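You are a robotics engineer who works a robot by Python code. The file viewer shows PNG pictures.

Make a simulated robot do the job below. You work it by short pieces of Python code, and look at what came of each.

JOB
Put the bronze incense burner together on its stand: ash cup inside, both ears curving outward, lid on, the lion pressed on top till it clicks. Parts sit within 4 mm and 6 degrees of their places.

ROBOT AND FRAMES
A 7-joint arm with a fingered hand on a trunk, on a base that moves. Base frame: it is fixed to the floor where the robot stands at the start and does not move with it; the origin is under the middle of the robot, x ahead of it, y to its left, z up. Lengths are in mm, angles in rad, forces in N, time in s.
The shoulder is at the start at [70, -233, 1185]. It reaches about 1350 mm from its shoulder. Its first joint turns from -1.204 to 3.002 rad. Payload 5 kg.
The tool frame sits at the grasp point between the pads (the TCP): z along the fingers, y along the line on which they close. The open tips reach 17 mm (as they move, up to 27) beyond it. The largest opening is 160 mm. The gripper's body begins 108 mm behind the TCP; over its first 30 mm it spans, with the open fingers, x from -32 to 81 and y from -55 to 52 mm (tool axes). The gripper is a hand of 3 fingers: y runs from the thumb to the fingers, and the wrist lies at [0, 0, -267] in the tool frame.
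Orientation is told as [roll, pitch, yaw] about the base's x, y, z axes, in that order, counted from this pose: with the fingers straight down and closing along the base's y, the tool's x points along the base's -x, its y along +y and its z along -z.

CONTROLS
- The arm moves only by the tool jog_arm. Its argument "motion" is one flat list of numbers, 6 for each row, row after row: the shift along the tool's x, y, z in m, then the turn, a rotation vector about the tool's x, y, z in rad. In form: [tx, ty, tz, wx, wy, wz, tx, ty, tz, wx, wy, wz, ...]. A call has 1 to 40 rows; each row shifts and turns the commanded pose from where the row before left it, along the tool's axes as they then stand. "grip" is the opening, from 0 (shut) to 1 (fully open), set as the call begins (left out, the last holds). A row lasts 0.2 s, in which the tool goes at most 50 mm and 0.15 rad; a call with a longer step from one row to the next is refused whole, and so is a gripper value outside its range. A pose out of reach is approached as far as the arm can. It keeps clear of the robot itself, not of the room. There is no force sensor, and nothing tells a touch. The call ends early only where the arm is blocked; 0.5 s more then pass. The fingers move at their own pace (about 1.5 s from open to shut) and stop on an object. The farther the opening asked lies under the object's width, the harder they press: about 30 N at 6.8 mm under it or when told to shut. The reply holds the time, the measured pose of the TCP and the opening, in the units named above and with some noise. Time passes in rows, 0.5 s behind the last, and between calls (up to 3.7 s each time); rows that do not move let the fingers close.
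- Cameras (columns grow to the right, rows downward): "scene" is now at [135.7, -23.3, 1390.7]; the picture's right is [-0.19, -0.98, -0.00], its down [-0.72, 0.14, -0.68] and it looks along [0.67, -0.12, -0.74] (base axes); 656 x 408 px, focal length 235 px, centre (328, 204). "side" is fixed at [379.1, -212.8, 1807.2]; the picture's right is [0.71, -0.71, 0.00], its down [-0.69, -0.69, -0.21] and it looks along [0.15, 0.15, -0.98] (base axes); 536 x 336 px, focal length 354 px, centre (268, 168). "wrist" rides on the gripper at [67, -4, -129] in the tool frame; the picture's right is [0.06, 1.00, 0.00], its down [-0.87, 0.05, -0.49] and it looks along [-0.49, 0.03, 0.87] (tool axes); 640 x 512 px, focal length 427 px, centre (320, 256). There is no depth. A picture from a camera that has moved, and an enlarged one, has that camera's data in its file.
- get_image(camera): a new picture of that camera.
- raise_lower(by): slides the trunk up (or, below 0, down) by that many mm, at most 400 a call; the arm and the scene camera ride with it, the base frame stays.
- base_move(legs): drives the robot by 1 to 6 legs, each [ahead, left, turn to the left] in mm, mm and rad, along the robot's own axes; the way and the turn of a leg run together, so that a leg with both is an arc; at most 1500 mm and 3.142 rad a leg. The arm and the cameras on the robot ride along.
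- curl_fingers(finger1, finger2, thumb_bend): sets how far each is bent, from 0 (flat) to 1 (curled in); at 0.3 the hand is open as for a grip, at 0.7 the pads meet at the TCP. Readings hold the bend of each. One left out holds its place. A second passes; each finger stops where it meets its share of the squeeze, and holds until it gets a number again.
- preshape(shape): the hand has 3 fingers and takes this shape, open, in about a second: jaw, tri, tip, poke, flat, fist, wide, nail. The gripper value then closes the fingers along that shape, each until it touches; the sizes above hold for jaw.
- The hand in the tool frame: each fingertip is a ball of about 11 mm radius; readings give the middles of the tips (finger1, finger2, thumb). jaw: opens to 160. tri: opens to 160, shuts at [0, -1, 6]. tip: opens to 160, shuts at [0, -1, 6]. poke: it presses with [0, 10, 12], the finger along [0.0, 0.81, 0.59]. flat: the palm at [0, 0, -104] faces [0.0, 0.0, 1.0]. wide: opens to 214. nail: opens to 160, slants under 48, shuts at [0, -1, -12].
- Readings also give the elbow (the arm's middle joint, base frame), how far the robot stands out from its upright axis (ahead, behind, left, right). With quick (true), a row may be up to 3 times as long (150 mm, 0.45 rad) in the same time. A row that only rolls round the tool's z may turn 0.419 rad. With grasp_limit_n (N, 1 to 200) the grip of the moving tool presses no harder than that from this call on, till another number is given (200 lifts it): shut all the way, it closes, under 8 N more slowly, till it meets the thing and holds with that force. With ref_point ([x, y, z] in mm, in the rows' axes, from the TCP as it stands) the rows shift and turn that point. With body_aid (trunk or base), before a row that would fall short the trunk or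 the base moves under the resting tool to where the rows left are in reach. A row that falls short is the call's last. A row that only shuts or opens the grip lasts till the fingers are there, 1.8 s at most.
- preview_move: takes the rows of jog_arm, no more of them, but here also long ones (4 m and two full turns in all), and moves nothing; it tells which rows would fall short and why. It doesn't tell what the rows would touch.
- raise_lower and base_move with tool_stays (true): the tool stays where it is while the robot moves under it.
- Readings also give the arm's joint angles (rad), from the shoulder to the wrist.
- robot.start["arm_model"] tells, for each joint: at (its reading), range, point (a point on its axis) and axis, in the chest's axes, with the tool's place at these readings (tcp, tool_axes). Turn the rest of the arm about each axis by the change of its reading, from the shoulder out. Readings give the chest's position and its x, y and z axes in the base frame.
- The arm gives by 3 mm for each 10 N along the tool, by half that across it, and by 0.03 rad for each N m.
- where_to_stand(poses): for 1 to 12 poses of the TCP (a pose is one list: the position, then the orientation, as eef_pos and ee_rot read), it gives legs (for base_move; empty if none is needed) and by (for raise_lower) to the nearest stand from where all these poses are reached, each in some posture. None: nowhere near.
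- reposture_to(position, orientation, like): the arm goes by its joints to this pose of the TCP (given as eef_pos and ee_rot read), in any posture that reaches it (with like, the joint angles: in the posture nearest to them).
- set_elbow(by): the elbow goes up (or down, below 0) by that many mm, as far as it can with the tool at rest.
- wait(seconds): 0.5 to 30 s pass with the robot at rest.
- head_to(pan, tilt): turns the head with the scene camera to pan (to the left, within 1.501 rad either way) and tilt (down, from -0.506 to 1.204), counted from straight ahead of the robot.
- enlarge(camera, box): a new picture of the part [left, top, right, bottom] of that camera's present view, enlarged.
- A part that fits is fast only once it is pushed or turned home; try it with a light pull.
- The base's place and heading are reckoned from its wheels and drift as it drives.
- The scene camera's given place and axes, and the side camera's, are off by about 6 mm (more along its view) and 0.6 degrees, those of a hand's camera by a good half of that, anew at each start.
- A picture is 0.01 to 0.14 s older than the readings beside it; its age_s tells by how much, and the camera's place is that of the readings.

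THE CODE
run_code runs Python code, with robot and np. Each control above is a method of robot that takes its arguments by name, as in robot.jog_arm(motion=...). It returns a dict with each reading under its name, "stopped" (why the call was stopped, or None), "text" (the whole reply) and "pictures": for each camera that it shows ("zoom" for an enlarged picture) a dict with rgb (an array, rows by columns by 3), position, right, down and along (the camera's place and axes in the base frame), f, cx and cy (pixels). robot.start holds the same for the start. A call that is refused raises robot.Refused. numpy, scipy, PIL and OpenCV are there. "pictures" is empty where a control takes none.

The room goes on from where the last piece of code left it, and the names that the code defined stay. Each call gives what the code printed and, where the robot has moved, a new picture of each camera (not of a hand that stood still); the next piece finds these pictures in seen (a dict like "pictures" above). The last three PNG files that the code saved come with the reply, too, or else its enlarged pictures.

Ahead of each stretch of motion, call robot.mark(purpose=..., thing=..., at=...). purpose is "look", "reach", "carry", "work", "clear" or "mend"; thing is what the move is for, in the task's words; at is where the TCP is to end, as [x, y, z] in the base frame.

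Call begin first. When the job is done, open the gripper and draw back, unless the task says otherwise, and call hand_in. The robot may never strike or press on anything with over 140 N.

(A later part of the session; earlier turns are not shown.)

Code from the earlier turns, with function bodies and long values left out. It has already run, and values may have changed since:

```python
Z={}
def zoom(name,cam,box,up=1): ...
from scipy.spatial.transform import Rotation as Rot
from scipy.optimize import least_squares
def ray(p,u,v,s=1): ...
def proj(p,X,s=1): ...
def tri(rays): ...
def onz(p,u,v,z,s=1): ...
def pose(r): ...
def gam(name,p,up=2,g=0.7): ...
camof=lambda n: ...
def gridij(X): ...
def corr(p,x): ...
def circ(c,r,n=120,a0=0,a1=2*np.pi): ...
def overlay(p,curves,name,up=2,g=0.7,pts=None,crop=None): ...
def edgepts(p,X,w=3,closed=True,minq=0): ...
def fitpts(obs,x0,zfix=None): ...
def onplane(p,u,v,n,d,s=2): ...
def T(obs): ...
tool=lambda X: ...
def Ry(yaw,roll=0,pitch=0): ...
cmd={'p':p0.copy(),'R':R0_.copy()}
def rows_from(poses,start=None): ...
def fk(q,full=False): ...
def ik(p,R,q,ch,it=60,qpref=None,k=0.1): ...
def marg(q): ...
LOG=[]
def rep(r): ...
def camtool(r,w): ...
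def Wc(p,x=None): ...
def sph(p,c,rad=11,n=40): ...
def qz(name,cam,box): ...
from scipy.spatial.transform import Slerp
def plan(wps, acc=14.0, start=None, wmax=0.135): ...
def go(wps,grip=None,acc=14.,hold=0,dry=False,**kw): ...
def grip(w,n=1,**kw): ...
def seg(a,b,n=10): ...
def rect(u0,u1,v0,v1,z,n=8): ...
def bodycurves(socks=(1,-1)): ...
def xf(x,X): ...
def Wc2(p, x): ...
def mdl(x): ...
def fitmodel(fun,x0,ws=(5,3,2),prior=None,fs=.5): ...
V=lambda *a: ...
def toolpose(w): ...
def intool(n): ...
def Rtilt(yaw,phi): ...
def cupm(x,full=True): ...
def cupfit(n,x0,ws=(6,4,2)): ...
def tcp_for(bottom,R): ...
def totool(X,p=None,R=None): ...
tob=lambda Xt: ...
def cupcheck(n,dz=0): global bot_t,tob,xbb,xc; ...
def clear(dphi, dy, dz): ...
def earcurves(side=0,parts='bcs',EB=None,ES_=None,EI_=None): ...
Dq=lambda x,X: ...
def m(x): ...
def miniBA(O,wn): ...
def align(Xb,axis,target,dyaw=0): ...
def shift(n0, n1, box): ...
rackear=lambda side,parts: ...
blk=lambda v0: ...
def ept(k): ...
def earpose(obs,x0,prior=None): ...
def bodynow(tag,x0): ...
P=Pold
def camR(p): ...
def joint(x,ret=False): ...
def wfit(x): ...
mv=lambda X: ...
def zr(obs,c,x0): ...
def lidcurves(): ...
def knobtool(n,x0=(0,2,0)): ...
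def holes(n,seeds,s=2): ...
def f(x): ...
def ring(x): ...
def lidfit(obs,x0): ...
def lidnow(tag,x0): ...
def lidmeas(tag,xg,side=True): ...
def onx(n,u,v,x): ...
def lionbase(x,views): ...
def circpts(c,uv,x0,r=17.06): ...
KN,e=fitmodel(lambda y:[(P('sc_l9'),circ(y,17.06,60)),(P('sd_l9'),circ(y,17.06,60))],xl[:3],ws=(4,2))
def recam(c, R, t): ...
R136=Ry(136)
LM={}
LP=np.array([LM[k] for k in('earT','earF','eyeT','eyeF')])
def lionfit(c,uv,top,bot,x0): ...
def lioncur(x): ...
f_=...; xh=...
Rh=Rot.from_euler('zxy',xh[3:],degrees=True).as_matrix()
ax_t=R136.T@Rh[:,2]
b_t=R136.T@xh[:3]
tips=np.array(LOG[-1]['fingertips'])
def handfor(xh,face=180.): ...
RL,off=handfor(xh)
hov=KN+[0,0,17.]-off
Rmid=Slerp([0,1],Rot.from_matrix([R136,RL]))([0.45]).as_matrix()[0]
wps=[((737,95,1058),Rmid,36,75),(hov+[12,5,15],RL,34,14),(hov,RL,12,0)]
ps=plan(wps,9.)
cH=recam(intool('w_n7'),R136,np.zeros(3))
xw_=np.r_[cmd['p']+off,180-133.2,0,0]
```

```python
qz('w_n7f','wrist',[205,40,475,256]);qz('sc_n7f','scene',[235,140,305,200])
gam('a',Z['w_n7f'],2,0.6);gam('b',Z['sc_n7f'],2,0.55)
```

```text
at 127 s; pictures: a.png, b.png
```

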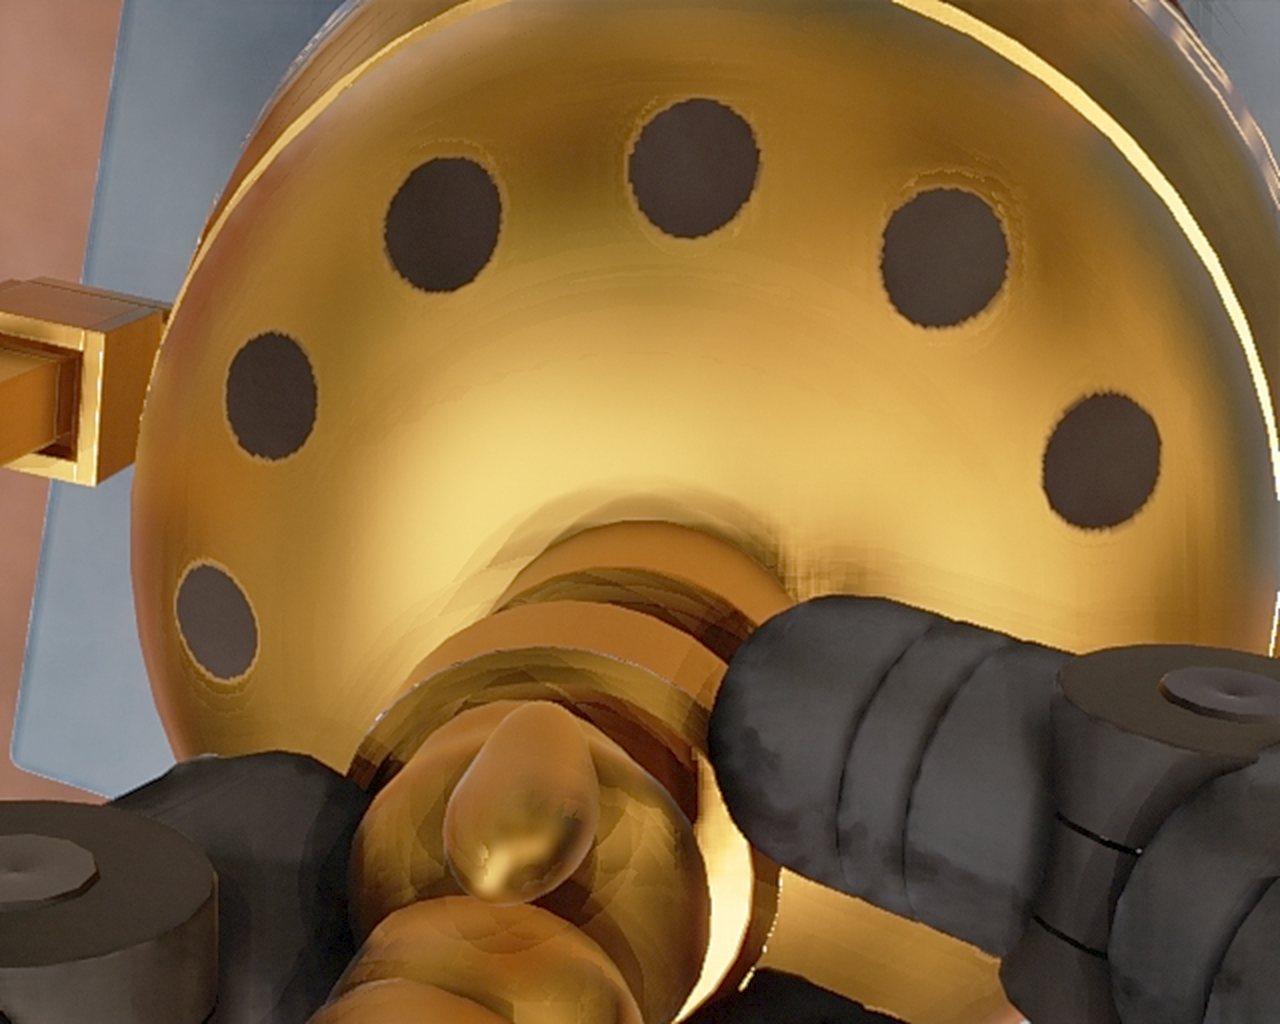

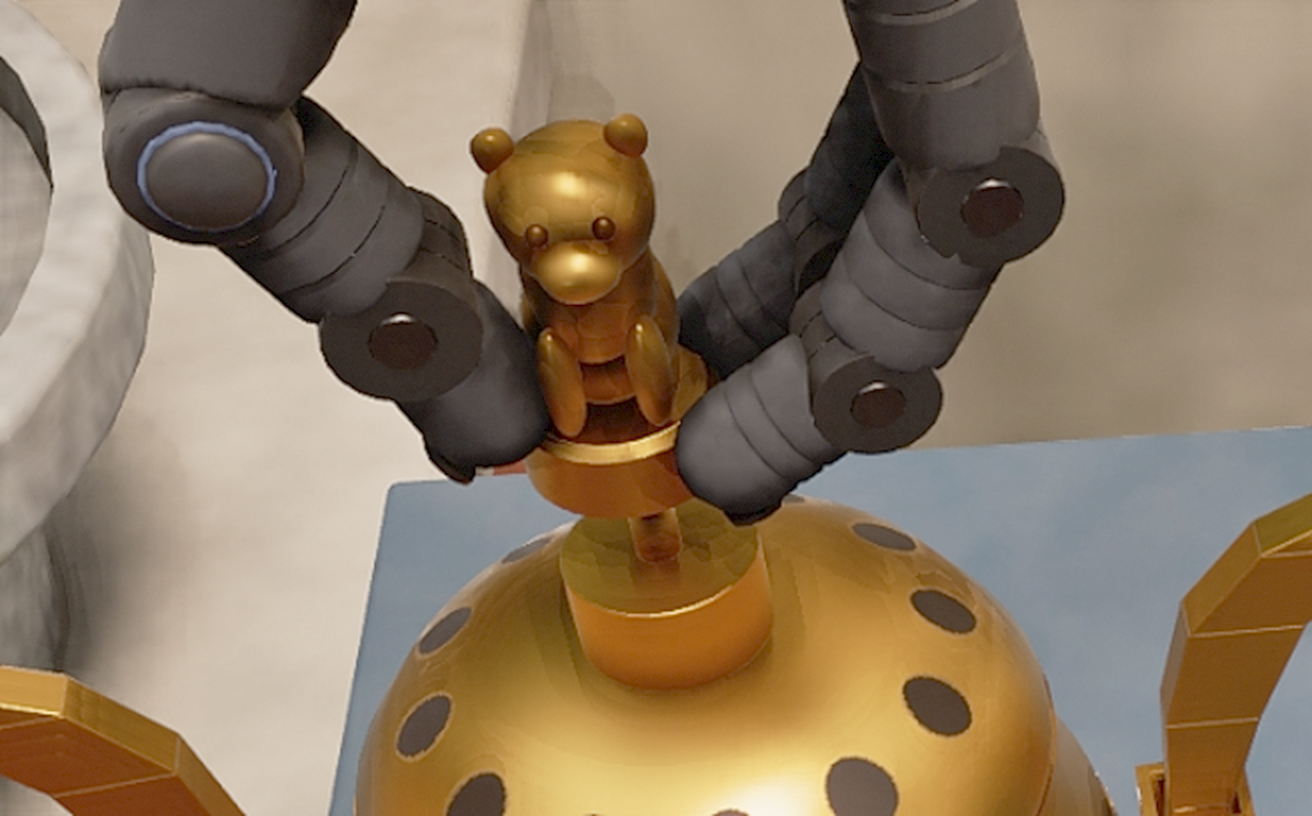

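```python
def movecam(c,d,pivot):
    R=Rot.from_rotvec(np.radians(d[3:])).as_matrix()
    return recam(c,R,pivot+d[:3]-R@pivot)
lidx=np.array([KN[0],KN[1],KN[2],6.75,0,0])
def joint(wn,wn2,sn,hw,ew,es,l0,knob_w=(-35,45),knob_s=(110,265),ws=(6,3,2)):
    cw,cw2,cs=P(wn),P(wn2),P(sn);piv=toolpose(Z[wn])[0]
    rad=np.radians
    H=holes(wn,hw)[:,:2]
    X=ring(lidx);idx=np.argmin(np.linalg.norm(proj(cw,X)[None]-H[:,None],axis=2),1)
    def parts(x): return movecam(cw,x[:6],piv),movecam(cw2,x[:6],piv),x[6:12],np.r_[KN+x[12:15],x[15],0,0]
    def arc(l,z,a0,a1,n=40): return xf(np.r_[l[:3],0,l[4],l[5]],circ([0,0,z],17.06,n,rad(a0),rad(a1)))
    def fun(x):
        c1,c2,l,k=parts(x)
        out=[(c2,arc(l,12.1,-30,70)),(c2,arc(l,0,-30,55)),(c2,arc(l,12.1,-110,-85,12)),(cs,arc(l,12.1,140,205)),(cs,arc(l,0,115,205))]
        if knob_w: out.append((c1,circ(k[:3],17.06,40,rad(knob_w[0]),rad(knob_w[1]))))
        if knob_s: out.append((cs,circ(k[:3],17.06,60,rad(knob_s[0]),rad(knob_s[1]))))
        return out
    def pts(x):
        c1,c2,l,k=parts(x)
        return np.r_[((proj(c1,ring(k))[idx]-H)*1.5).ravel(),((proj(c2,xf(l,LP[:2]),2)-np.array(ew))*.3).ravel(),((proj(cs,xf(l,LP),2)-np.array(es))*.6).ravel(),
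                     x[:3]/2.,x[3:6]/.3,x[12:15]/.6,(x[15]-6.75)/1.]
    x=np.r_[np.zeros(6),l0,0,0,0,6.75]
    x=least_squares(lambda x:np.r_[pts(x),(x[6:9]-l0[:3])/3,(x[10:12]-l0[4:])/.5],x).x
    x,e=fitmodel(fun,x,ws=ws,prior=pts)
    c1,c2,l,k=parts(x)
    print('lion',l,'\nknob',k,'\nlion - knob',l[:3]-k[:3],'edge err',round(e,2),'cam d',x[:6]);print(pts(x).round(1))
    return x,c1,c2,l,k,cs
x,c1,c2,l,k,cs=joint('w_n7f','w_n7','sc_n7f',[(217,621),(271,396),(443,223),(694,167),(944,257),(1102,459)],[(335,738),(733,829)],[(492,148),(626,134),(536,236),(603,228)],np.r_[581.5,34,1025,46.8,0,0])
overlay(c1,lioncur(l)+[circ(k[:3],17.06,80),ring(k)],'a',2,0.6);overlay(cs,lioncur(l)+[circ(k[:3],17.06,80),ring(k)],'b',2,0.6)
```

```text
lion [ 582.57   34.48 1025.25   46.72    0.99   -0.51] 
knob [ 580.53   33.09 1005.13    6.68    0.      0.  ] 
lion - knob [ 2.04  1.4  20.12] edge err 0.23 cam d [ 2.52  2.77  2.58  0.12 -0.22  0.06]
[ 0.3 -0.6 -0.2  0.2  0.2 -0.3  0.6 -0.4 -0.5 -0.5 -0.2 -0.5  0.6  0.2 -0.  -0.2 -0.1  1.9 -0.2  2.  -0.7  0.1  0.4  0.1  1.3  1.4  1.3  0.4 -0.7  0.2 -0.8
 -0.4  0.8 -0.1]
at 127 s; pictures: a.png, b.png
```

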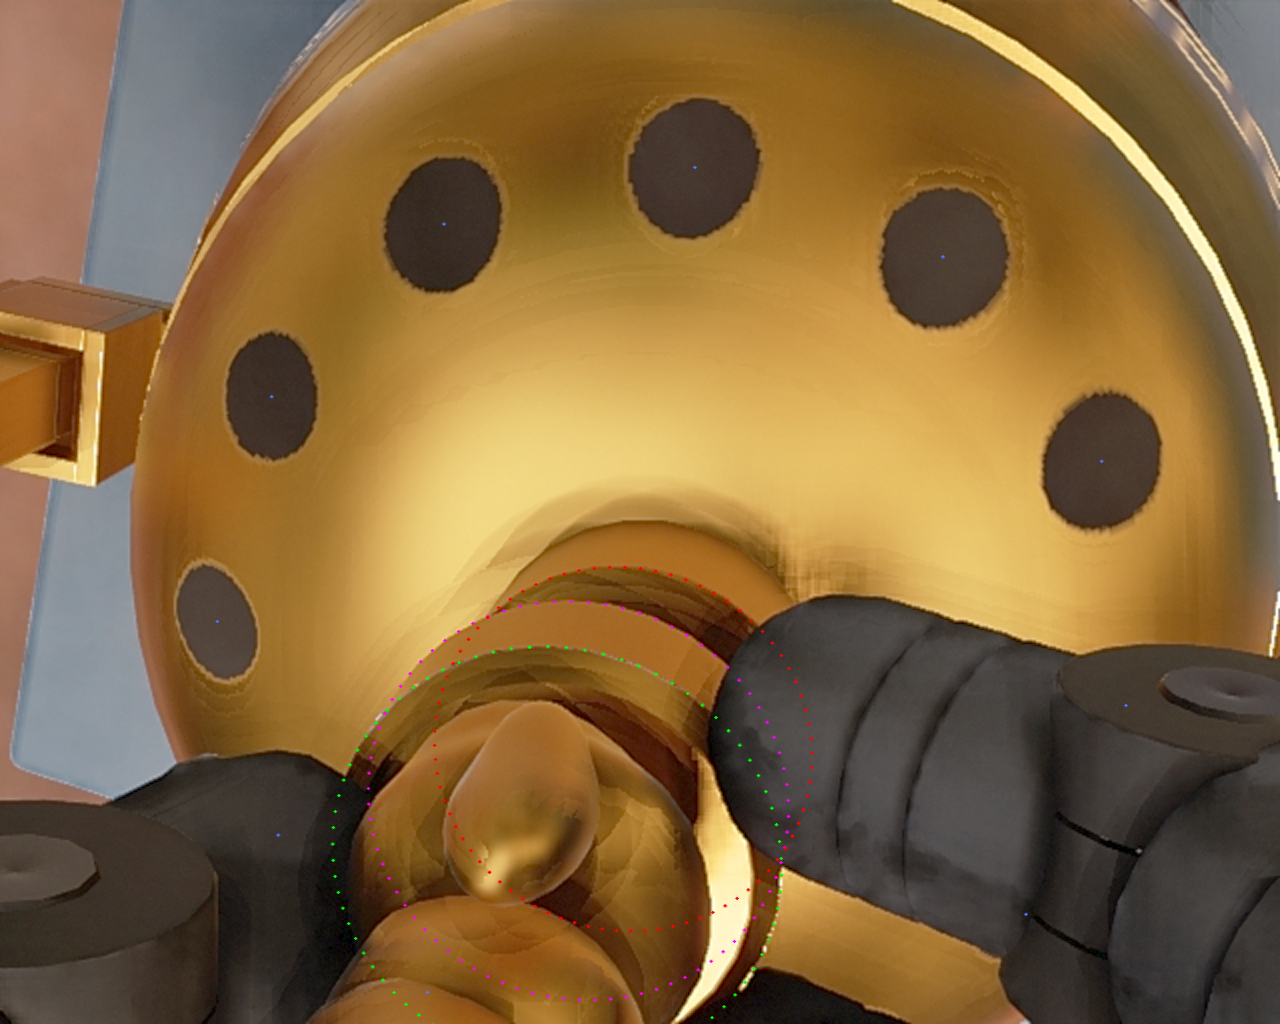

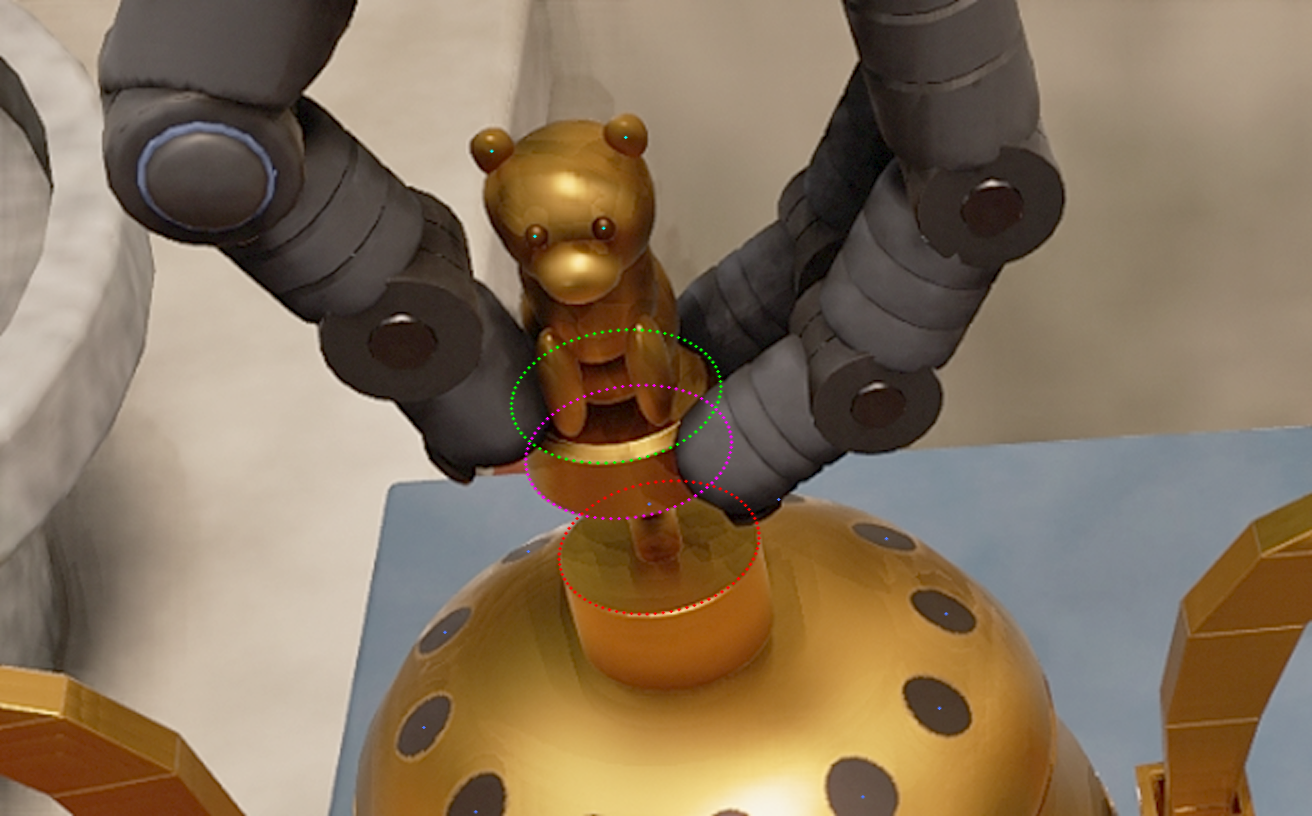

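```python
dR=Rot.from_euler('xy',[-0.9,0.4],degrees=True).as_matrix()
RL2=dR@RL
tg=cmd['p']+off-dR@off+np.array([-1.8,-1.3,-8.3])
r=go([(tg,RL2,5,0)],acc=5)
def lionmeas(tag,l0,dcam=None,**kw):
    qz('w_'+tag+'f','wrist',[205,40,475,256]);qz('sc_'+tag+'f','scene',[235,140,305,200]);qz('w_'+tag,'wrist',[225,150,400,350])
lionmeas('n8',None)
lg=np.r_[k[:3]+[0,0,12],46.7,0,0]
overlay(P('w_n8f'),[ring(lidx)],'a',2,0.6);overlay(P('sc_n8f'),lioncur(lg)+[circ(KN,17.06,80)],'b',2,0.6)
overlay(recam(intool('w_n8'),R136,np.zeros(3)),lioncur(xh),'c',2,0.6)
```

```text
3 rows; cmd [ 578.75   32.53 1033.6 ]
stopped None | pos [577.5, 30.8, 1034.7] rot [  -8.94    1.6  -174.58] w 22.0 q [2.389, 0.375, -2.084, 2.182, -0.827, 0.468, -1.398] chest [4.6, -3.2, 1185.2] t 128.3
   tips [[15.0, 21.2, 5.8], [-14.8, 18.0, 5.5], [0.5, -21.1, 3.1]] bend [0.65, 0.67, 0.65]
at 128 s; pictures: scene, wrist, side, a.png, b.png, c.png
```

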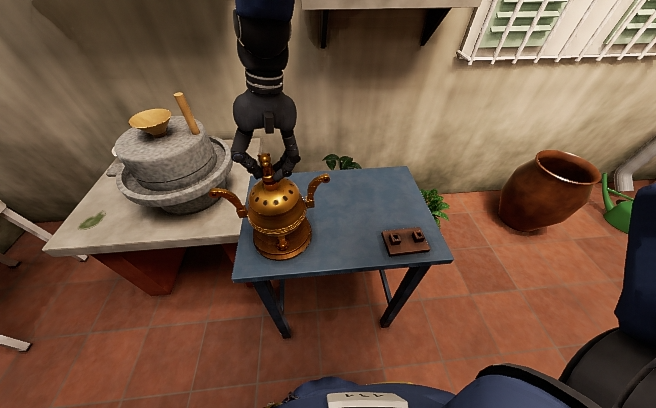

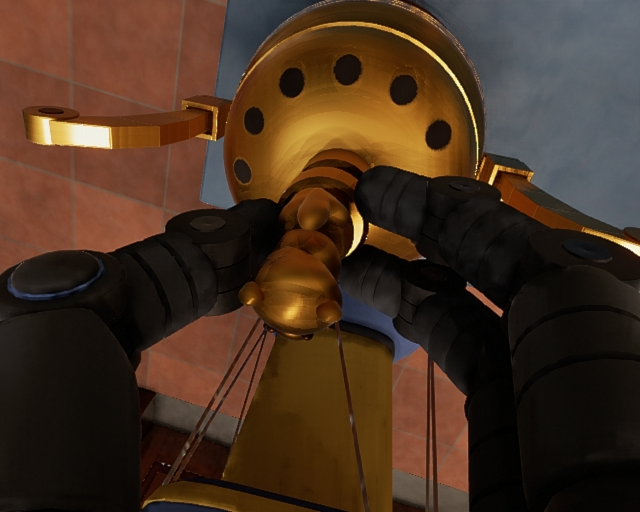

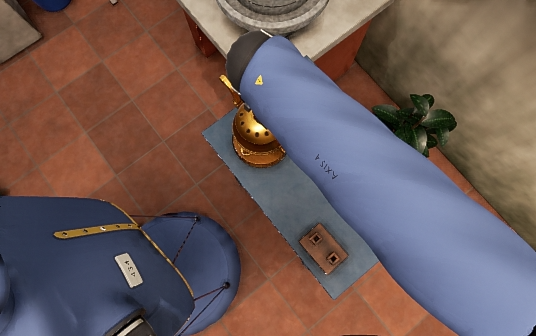

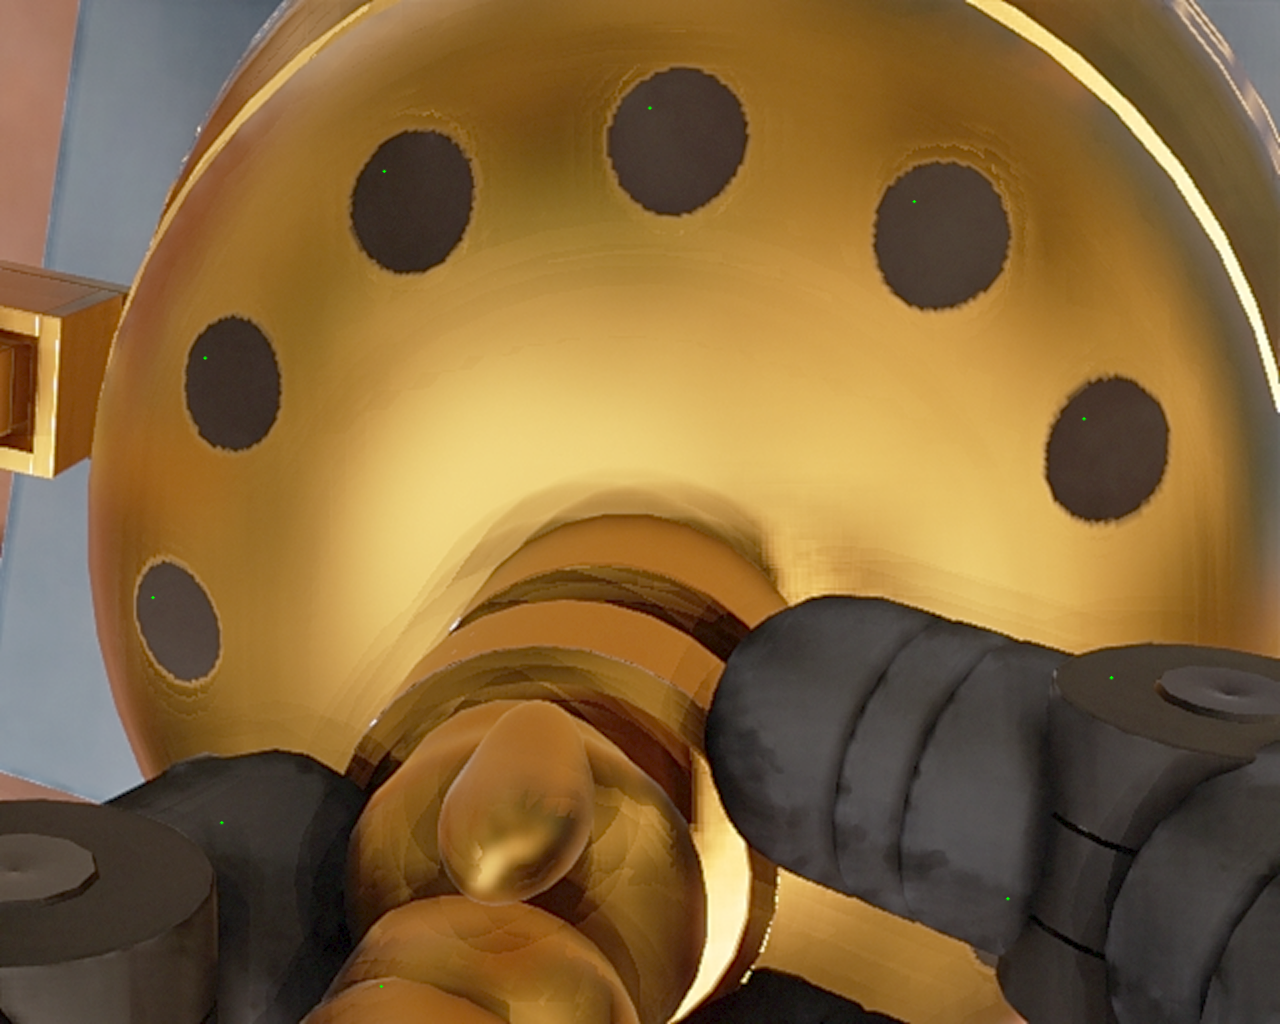

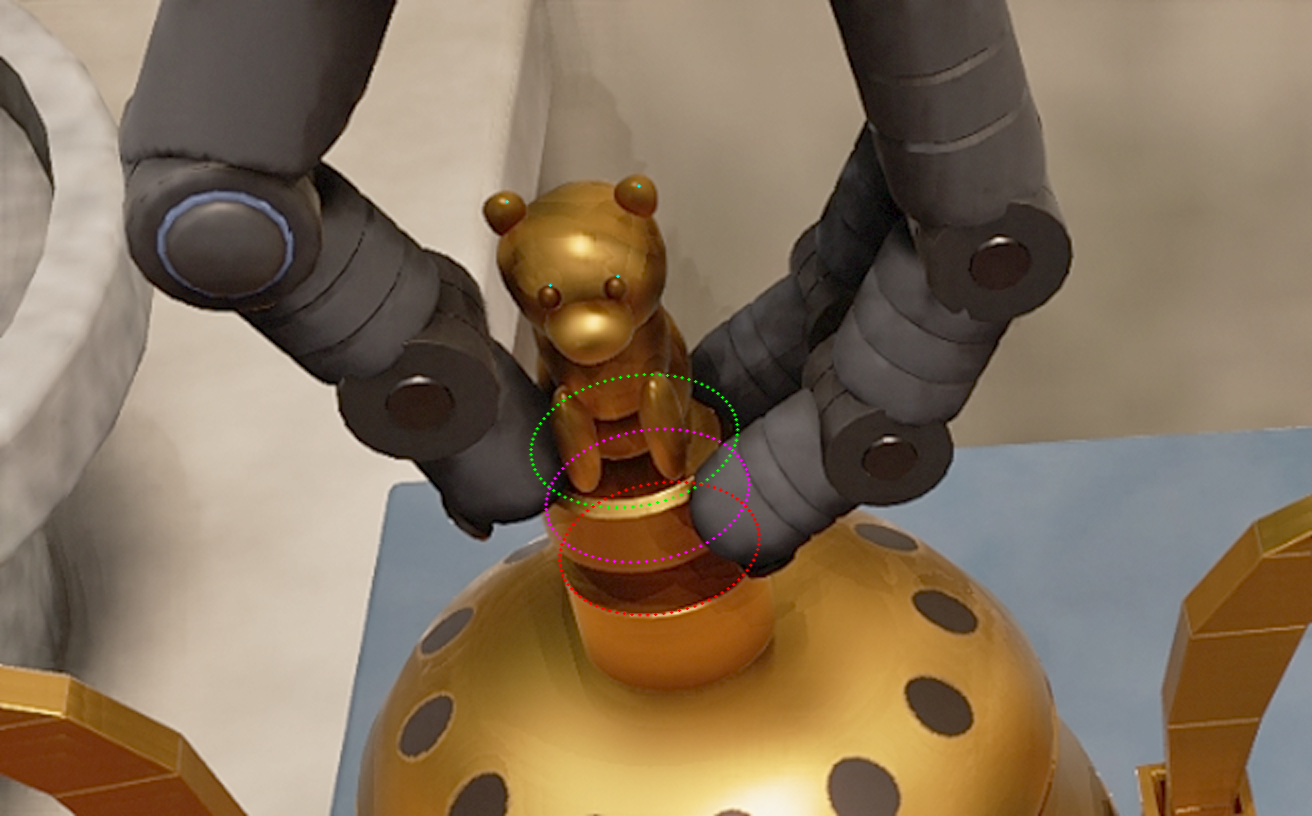

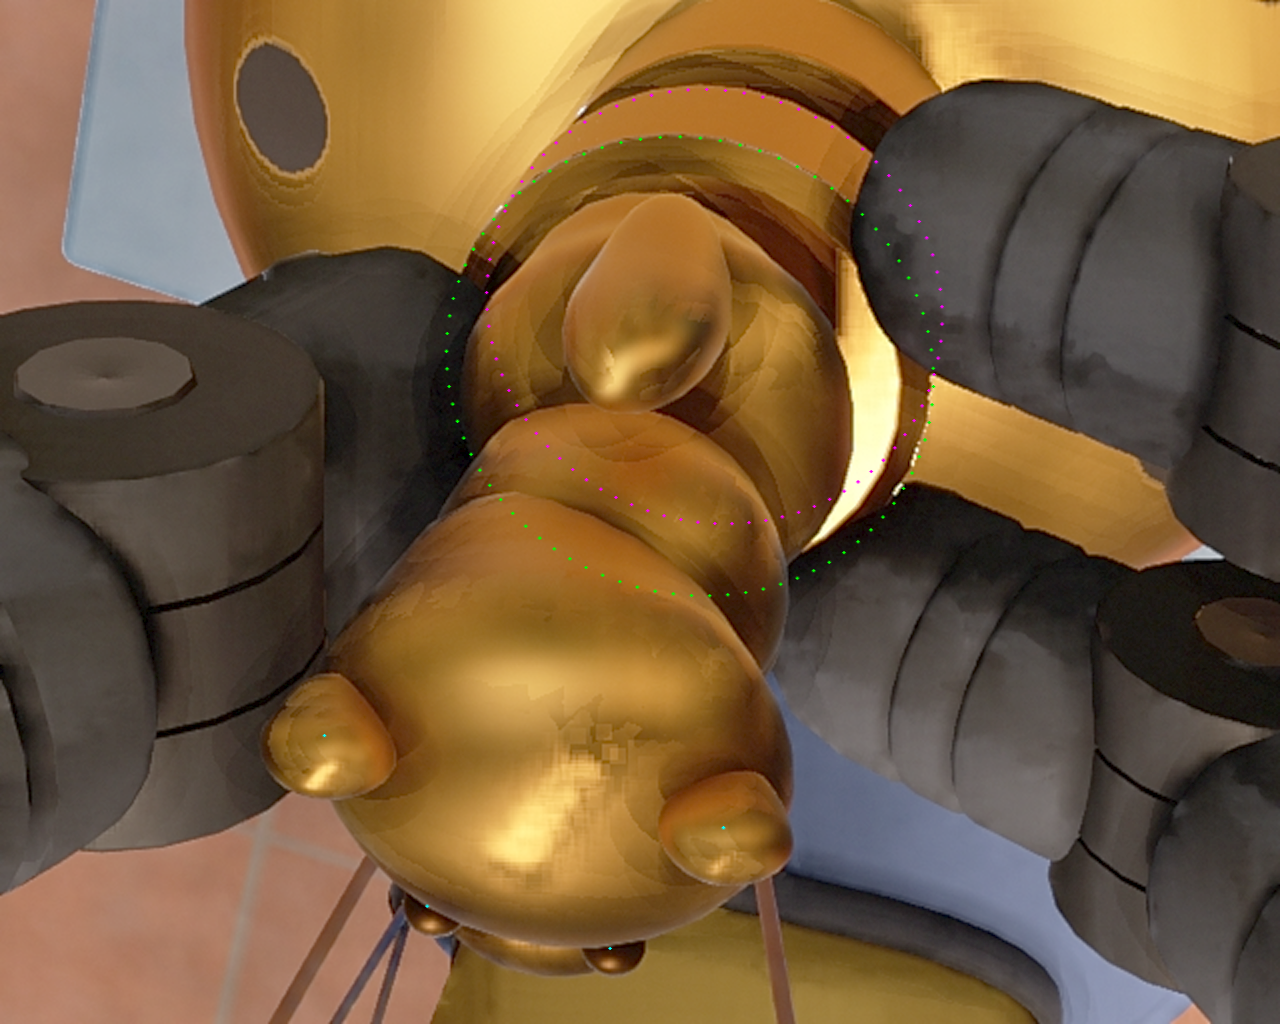

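```python
x,c1,c2,l,k,cs=joint('w_n8f','w_n8','sc_n8f',[(178,620),(232,383),(412,201),(677,141),(941,235),(1106,448)],[(329,736),(726,828)],[(505,212),(636,196),(549,297),(616,287)],np.r_[580.3,33,1016,46.8,0,0],knob_w=(-35,55))
overlay(c1,lioncur(l)+[circ(k[:3],17.06,80),ring(k)],'a',2,0.6,crop=(300,450,900,1000));overlay(cs,lioncur(l)+[circ(k[:3],17.06,80),ring(k)],'b',2,0.6,crop=(400,150,900,720))
```

```text
lion [ 580.31   34.05 1015.25   47.09    0.1    -0.11] 
knob [ 580.63   32.99 1004.97    6.67    0.      0.  ] 
lion - knob [-0.32  1.06 10.28] edge err 0.24 cam d [ 1.81  2.34  0.59  0.06 -0.01  0.12]
[ 0.5 -0.4 -0.1  0.5  0.2 -0.2  0.6 -0.2 -0.3 -0.5  0.2 -0.2  0.5  0.7  0.2 -0.5 -0.4  1.1  0.   1.  -0.6  0.1 -0.3  0.6  0.9  1.2  0.3  0.2 -0.   0.4 -0.6
 -0.5  0.5 -0.1]
at 128 s; pictures: a.png, b.png
```

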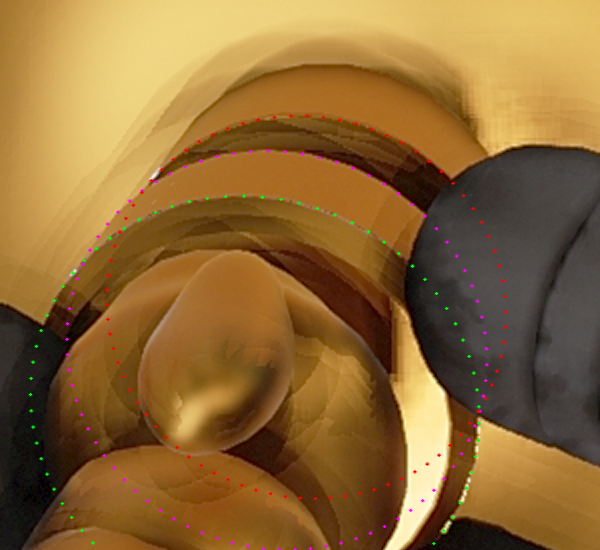

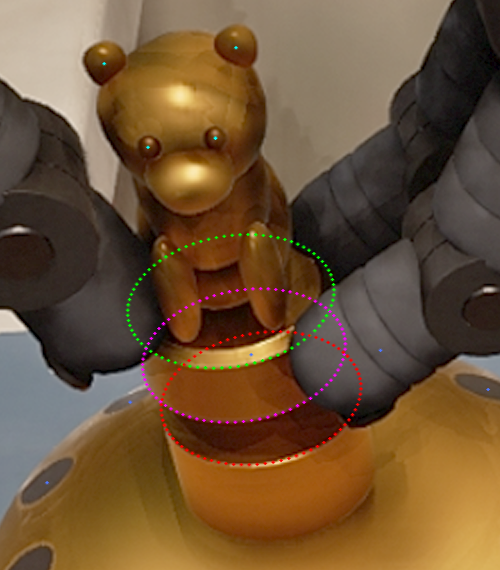

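```python
p0=cmd['p'].copy()
r=go([(p0+[0.5,-1.2,-0.3],RL2,1.5,0.3),(p0+[0.6,-1.2,-9.0],RL2,3,0)],acc=3)
lionmeas('n9',None)
lg=np.r_[k[:3]+[0,0,1.3],47,0,0]
overlay(P('w_n9f'),[ring(lidx)],'a',2,0.6);overlay(P('sc_n9f'),lioncur(lg)+[circ(KN,17.06,80)],'b',2,0.6)
overlay(recam(intool('w_n9'),R136,np.zeros(3)),lioncur(xh),'c',2,0.6)
```

```text
4 rows; cmd [ 579.35   31.33 1024.6 ]
stopped None | pos [578.2, 31.0, 1025.7] rot [  -8.94    1.6  -174.58] w 22.0 q [2.375, 0.374, -2.087, 2.183, -0.826, 0.452, -1.4] chest [4.8, -3.3, 1185.2] t 129.4
   tips [[15.0, 21.2, 5.8], [-14.8, 18.0, 5.5], [0.5, -21.1, 3.1]] bend [0.65, 0.67, 0.65]
at 129 s; pictures: scene, wrist, side, a.png, b.png, c.png
```

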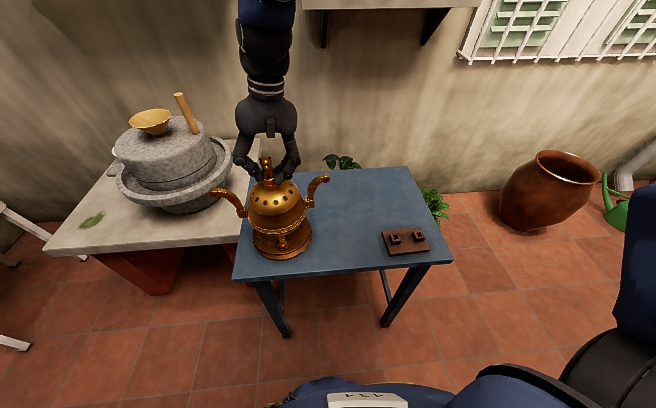

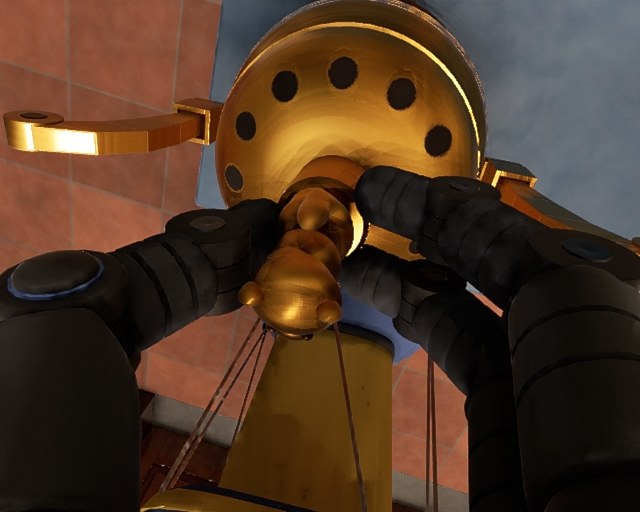

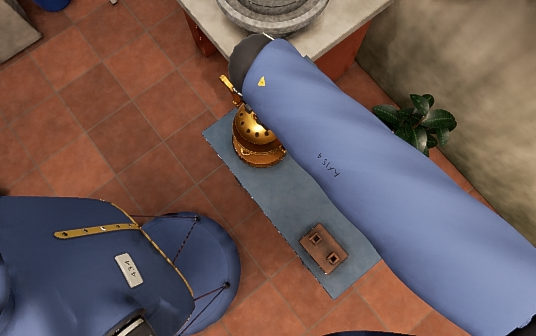

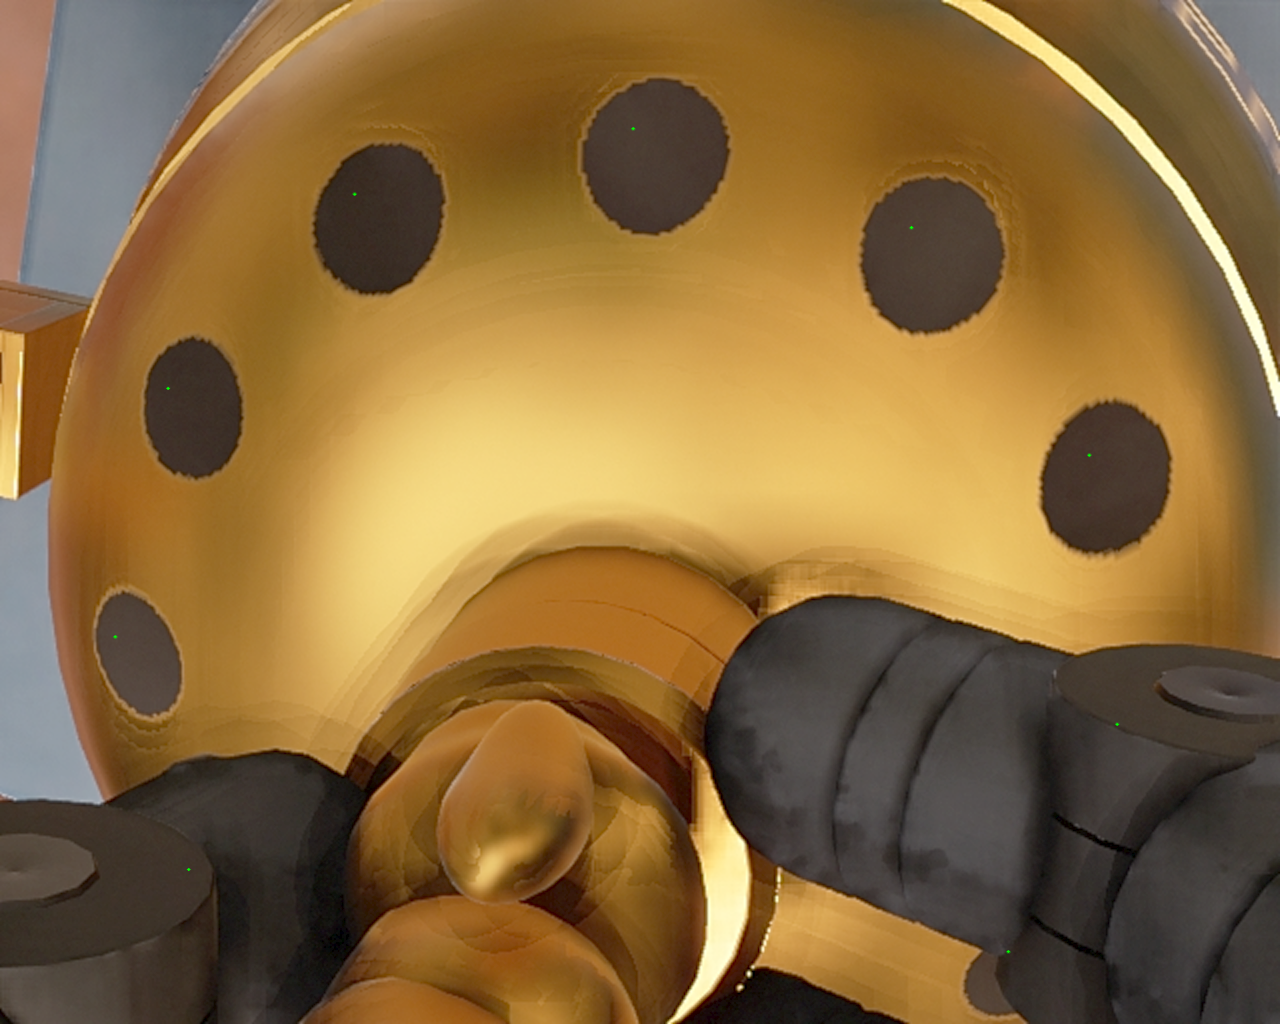

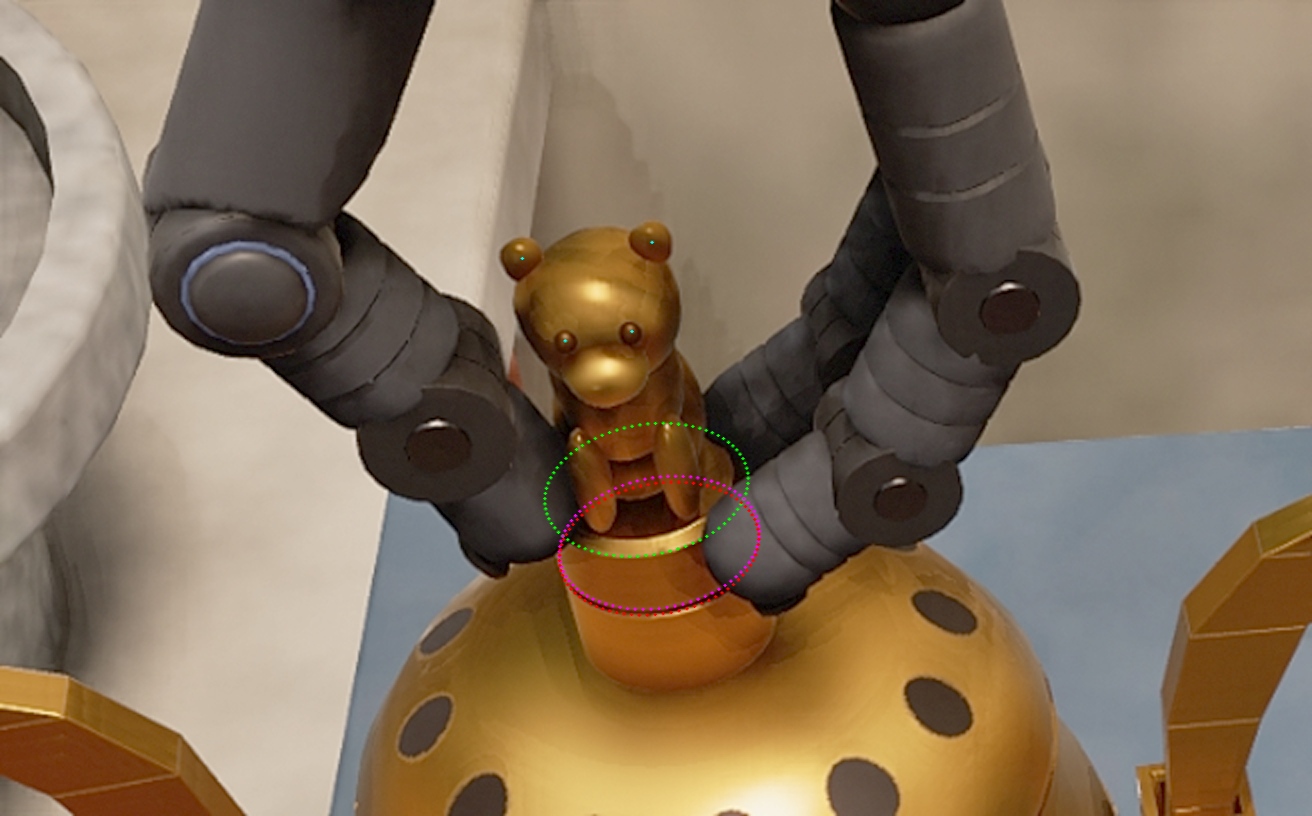

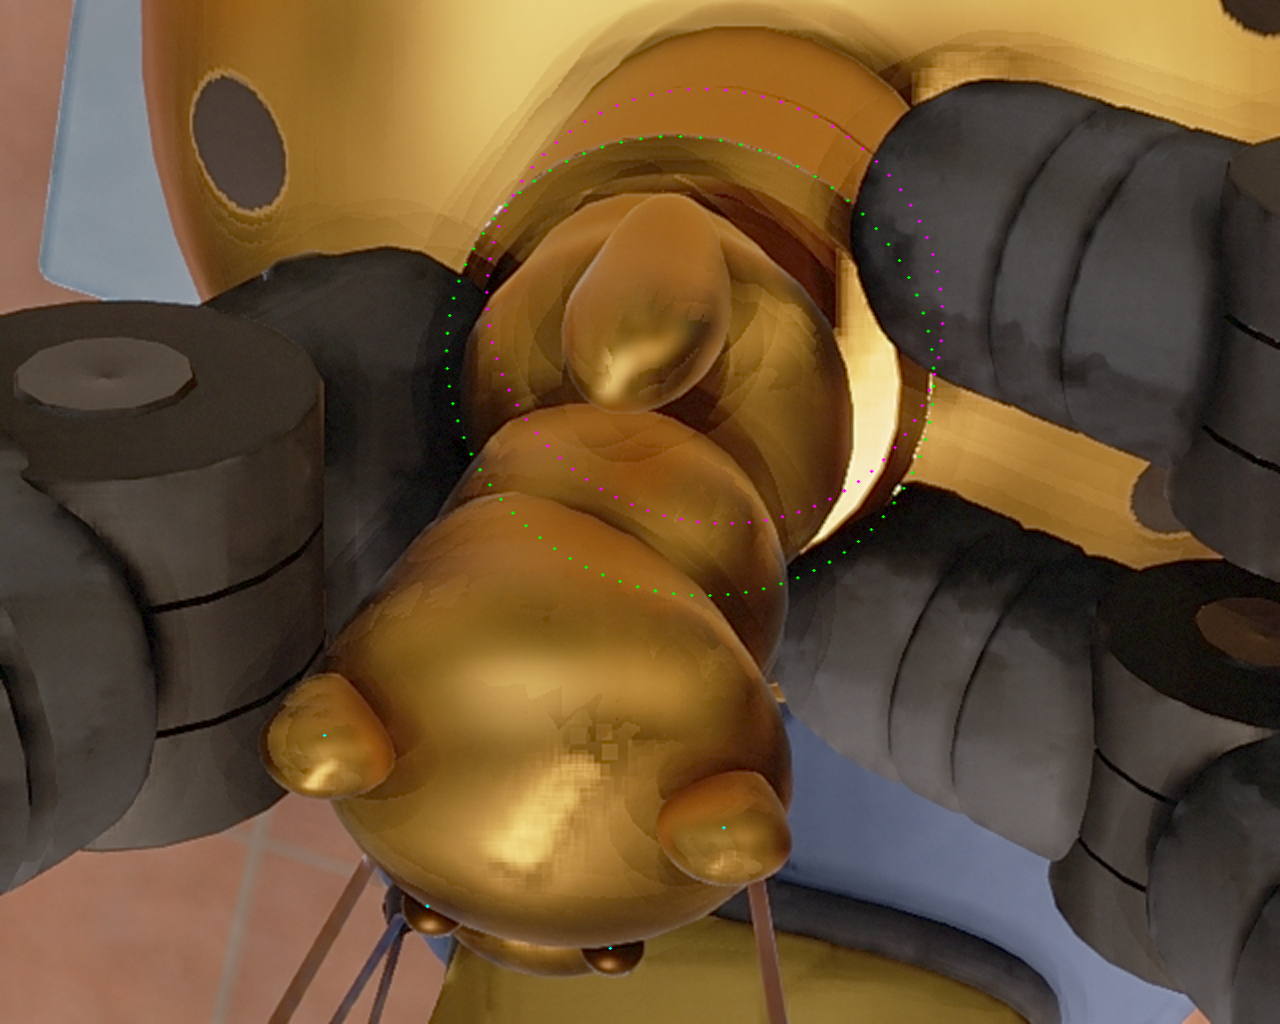

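```python
p1=cmd['p'].copy()
robot.mark(purpose='work',thing='lion',at=list(p1+[0,0,-1.5]))
r=go([(p1+[0,0,-10.5],RL2,2.2,0)],acc=3,hold=1)
lionmeas('n10',None)
lg=np.r_[k[:3],47,0,0]
gam('a',Z['w_n10f'],2,0.6);overlay(P('sc_n10f'),lioncur(lg)+[ring(k)],'b',2,0.6)
overlay(recam(intool('w_n10'),R136,np.zeros(3)),lioncur(xh),'c',2,0.6)
```

```text
6 rows; cmd [ 579.35   31.33 1014.1 ]
stopped None | pos [577.7, 31.6, 1022.1] rot [  -8.82    1.72 -174.58] w 23.0 q [2.368, 0.37, -2.089, 2.182, -0.827, 0.447, -1.401] chest [2.1, -4.0, 1185.4] t 130.9
   tips [[15.0, 21.8, 6.4], [-14.8, 18.0, 5.5], [0.2, -20.5, 2.5]] bend [0.65, 0.67, 0.65]
at 131 s; pictures: scene, wrist, side, a.png, b.png, c.png
```

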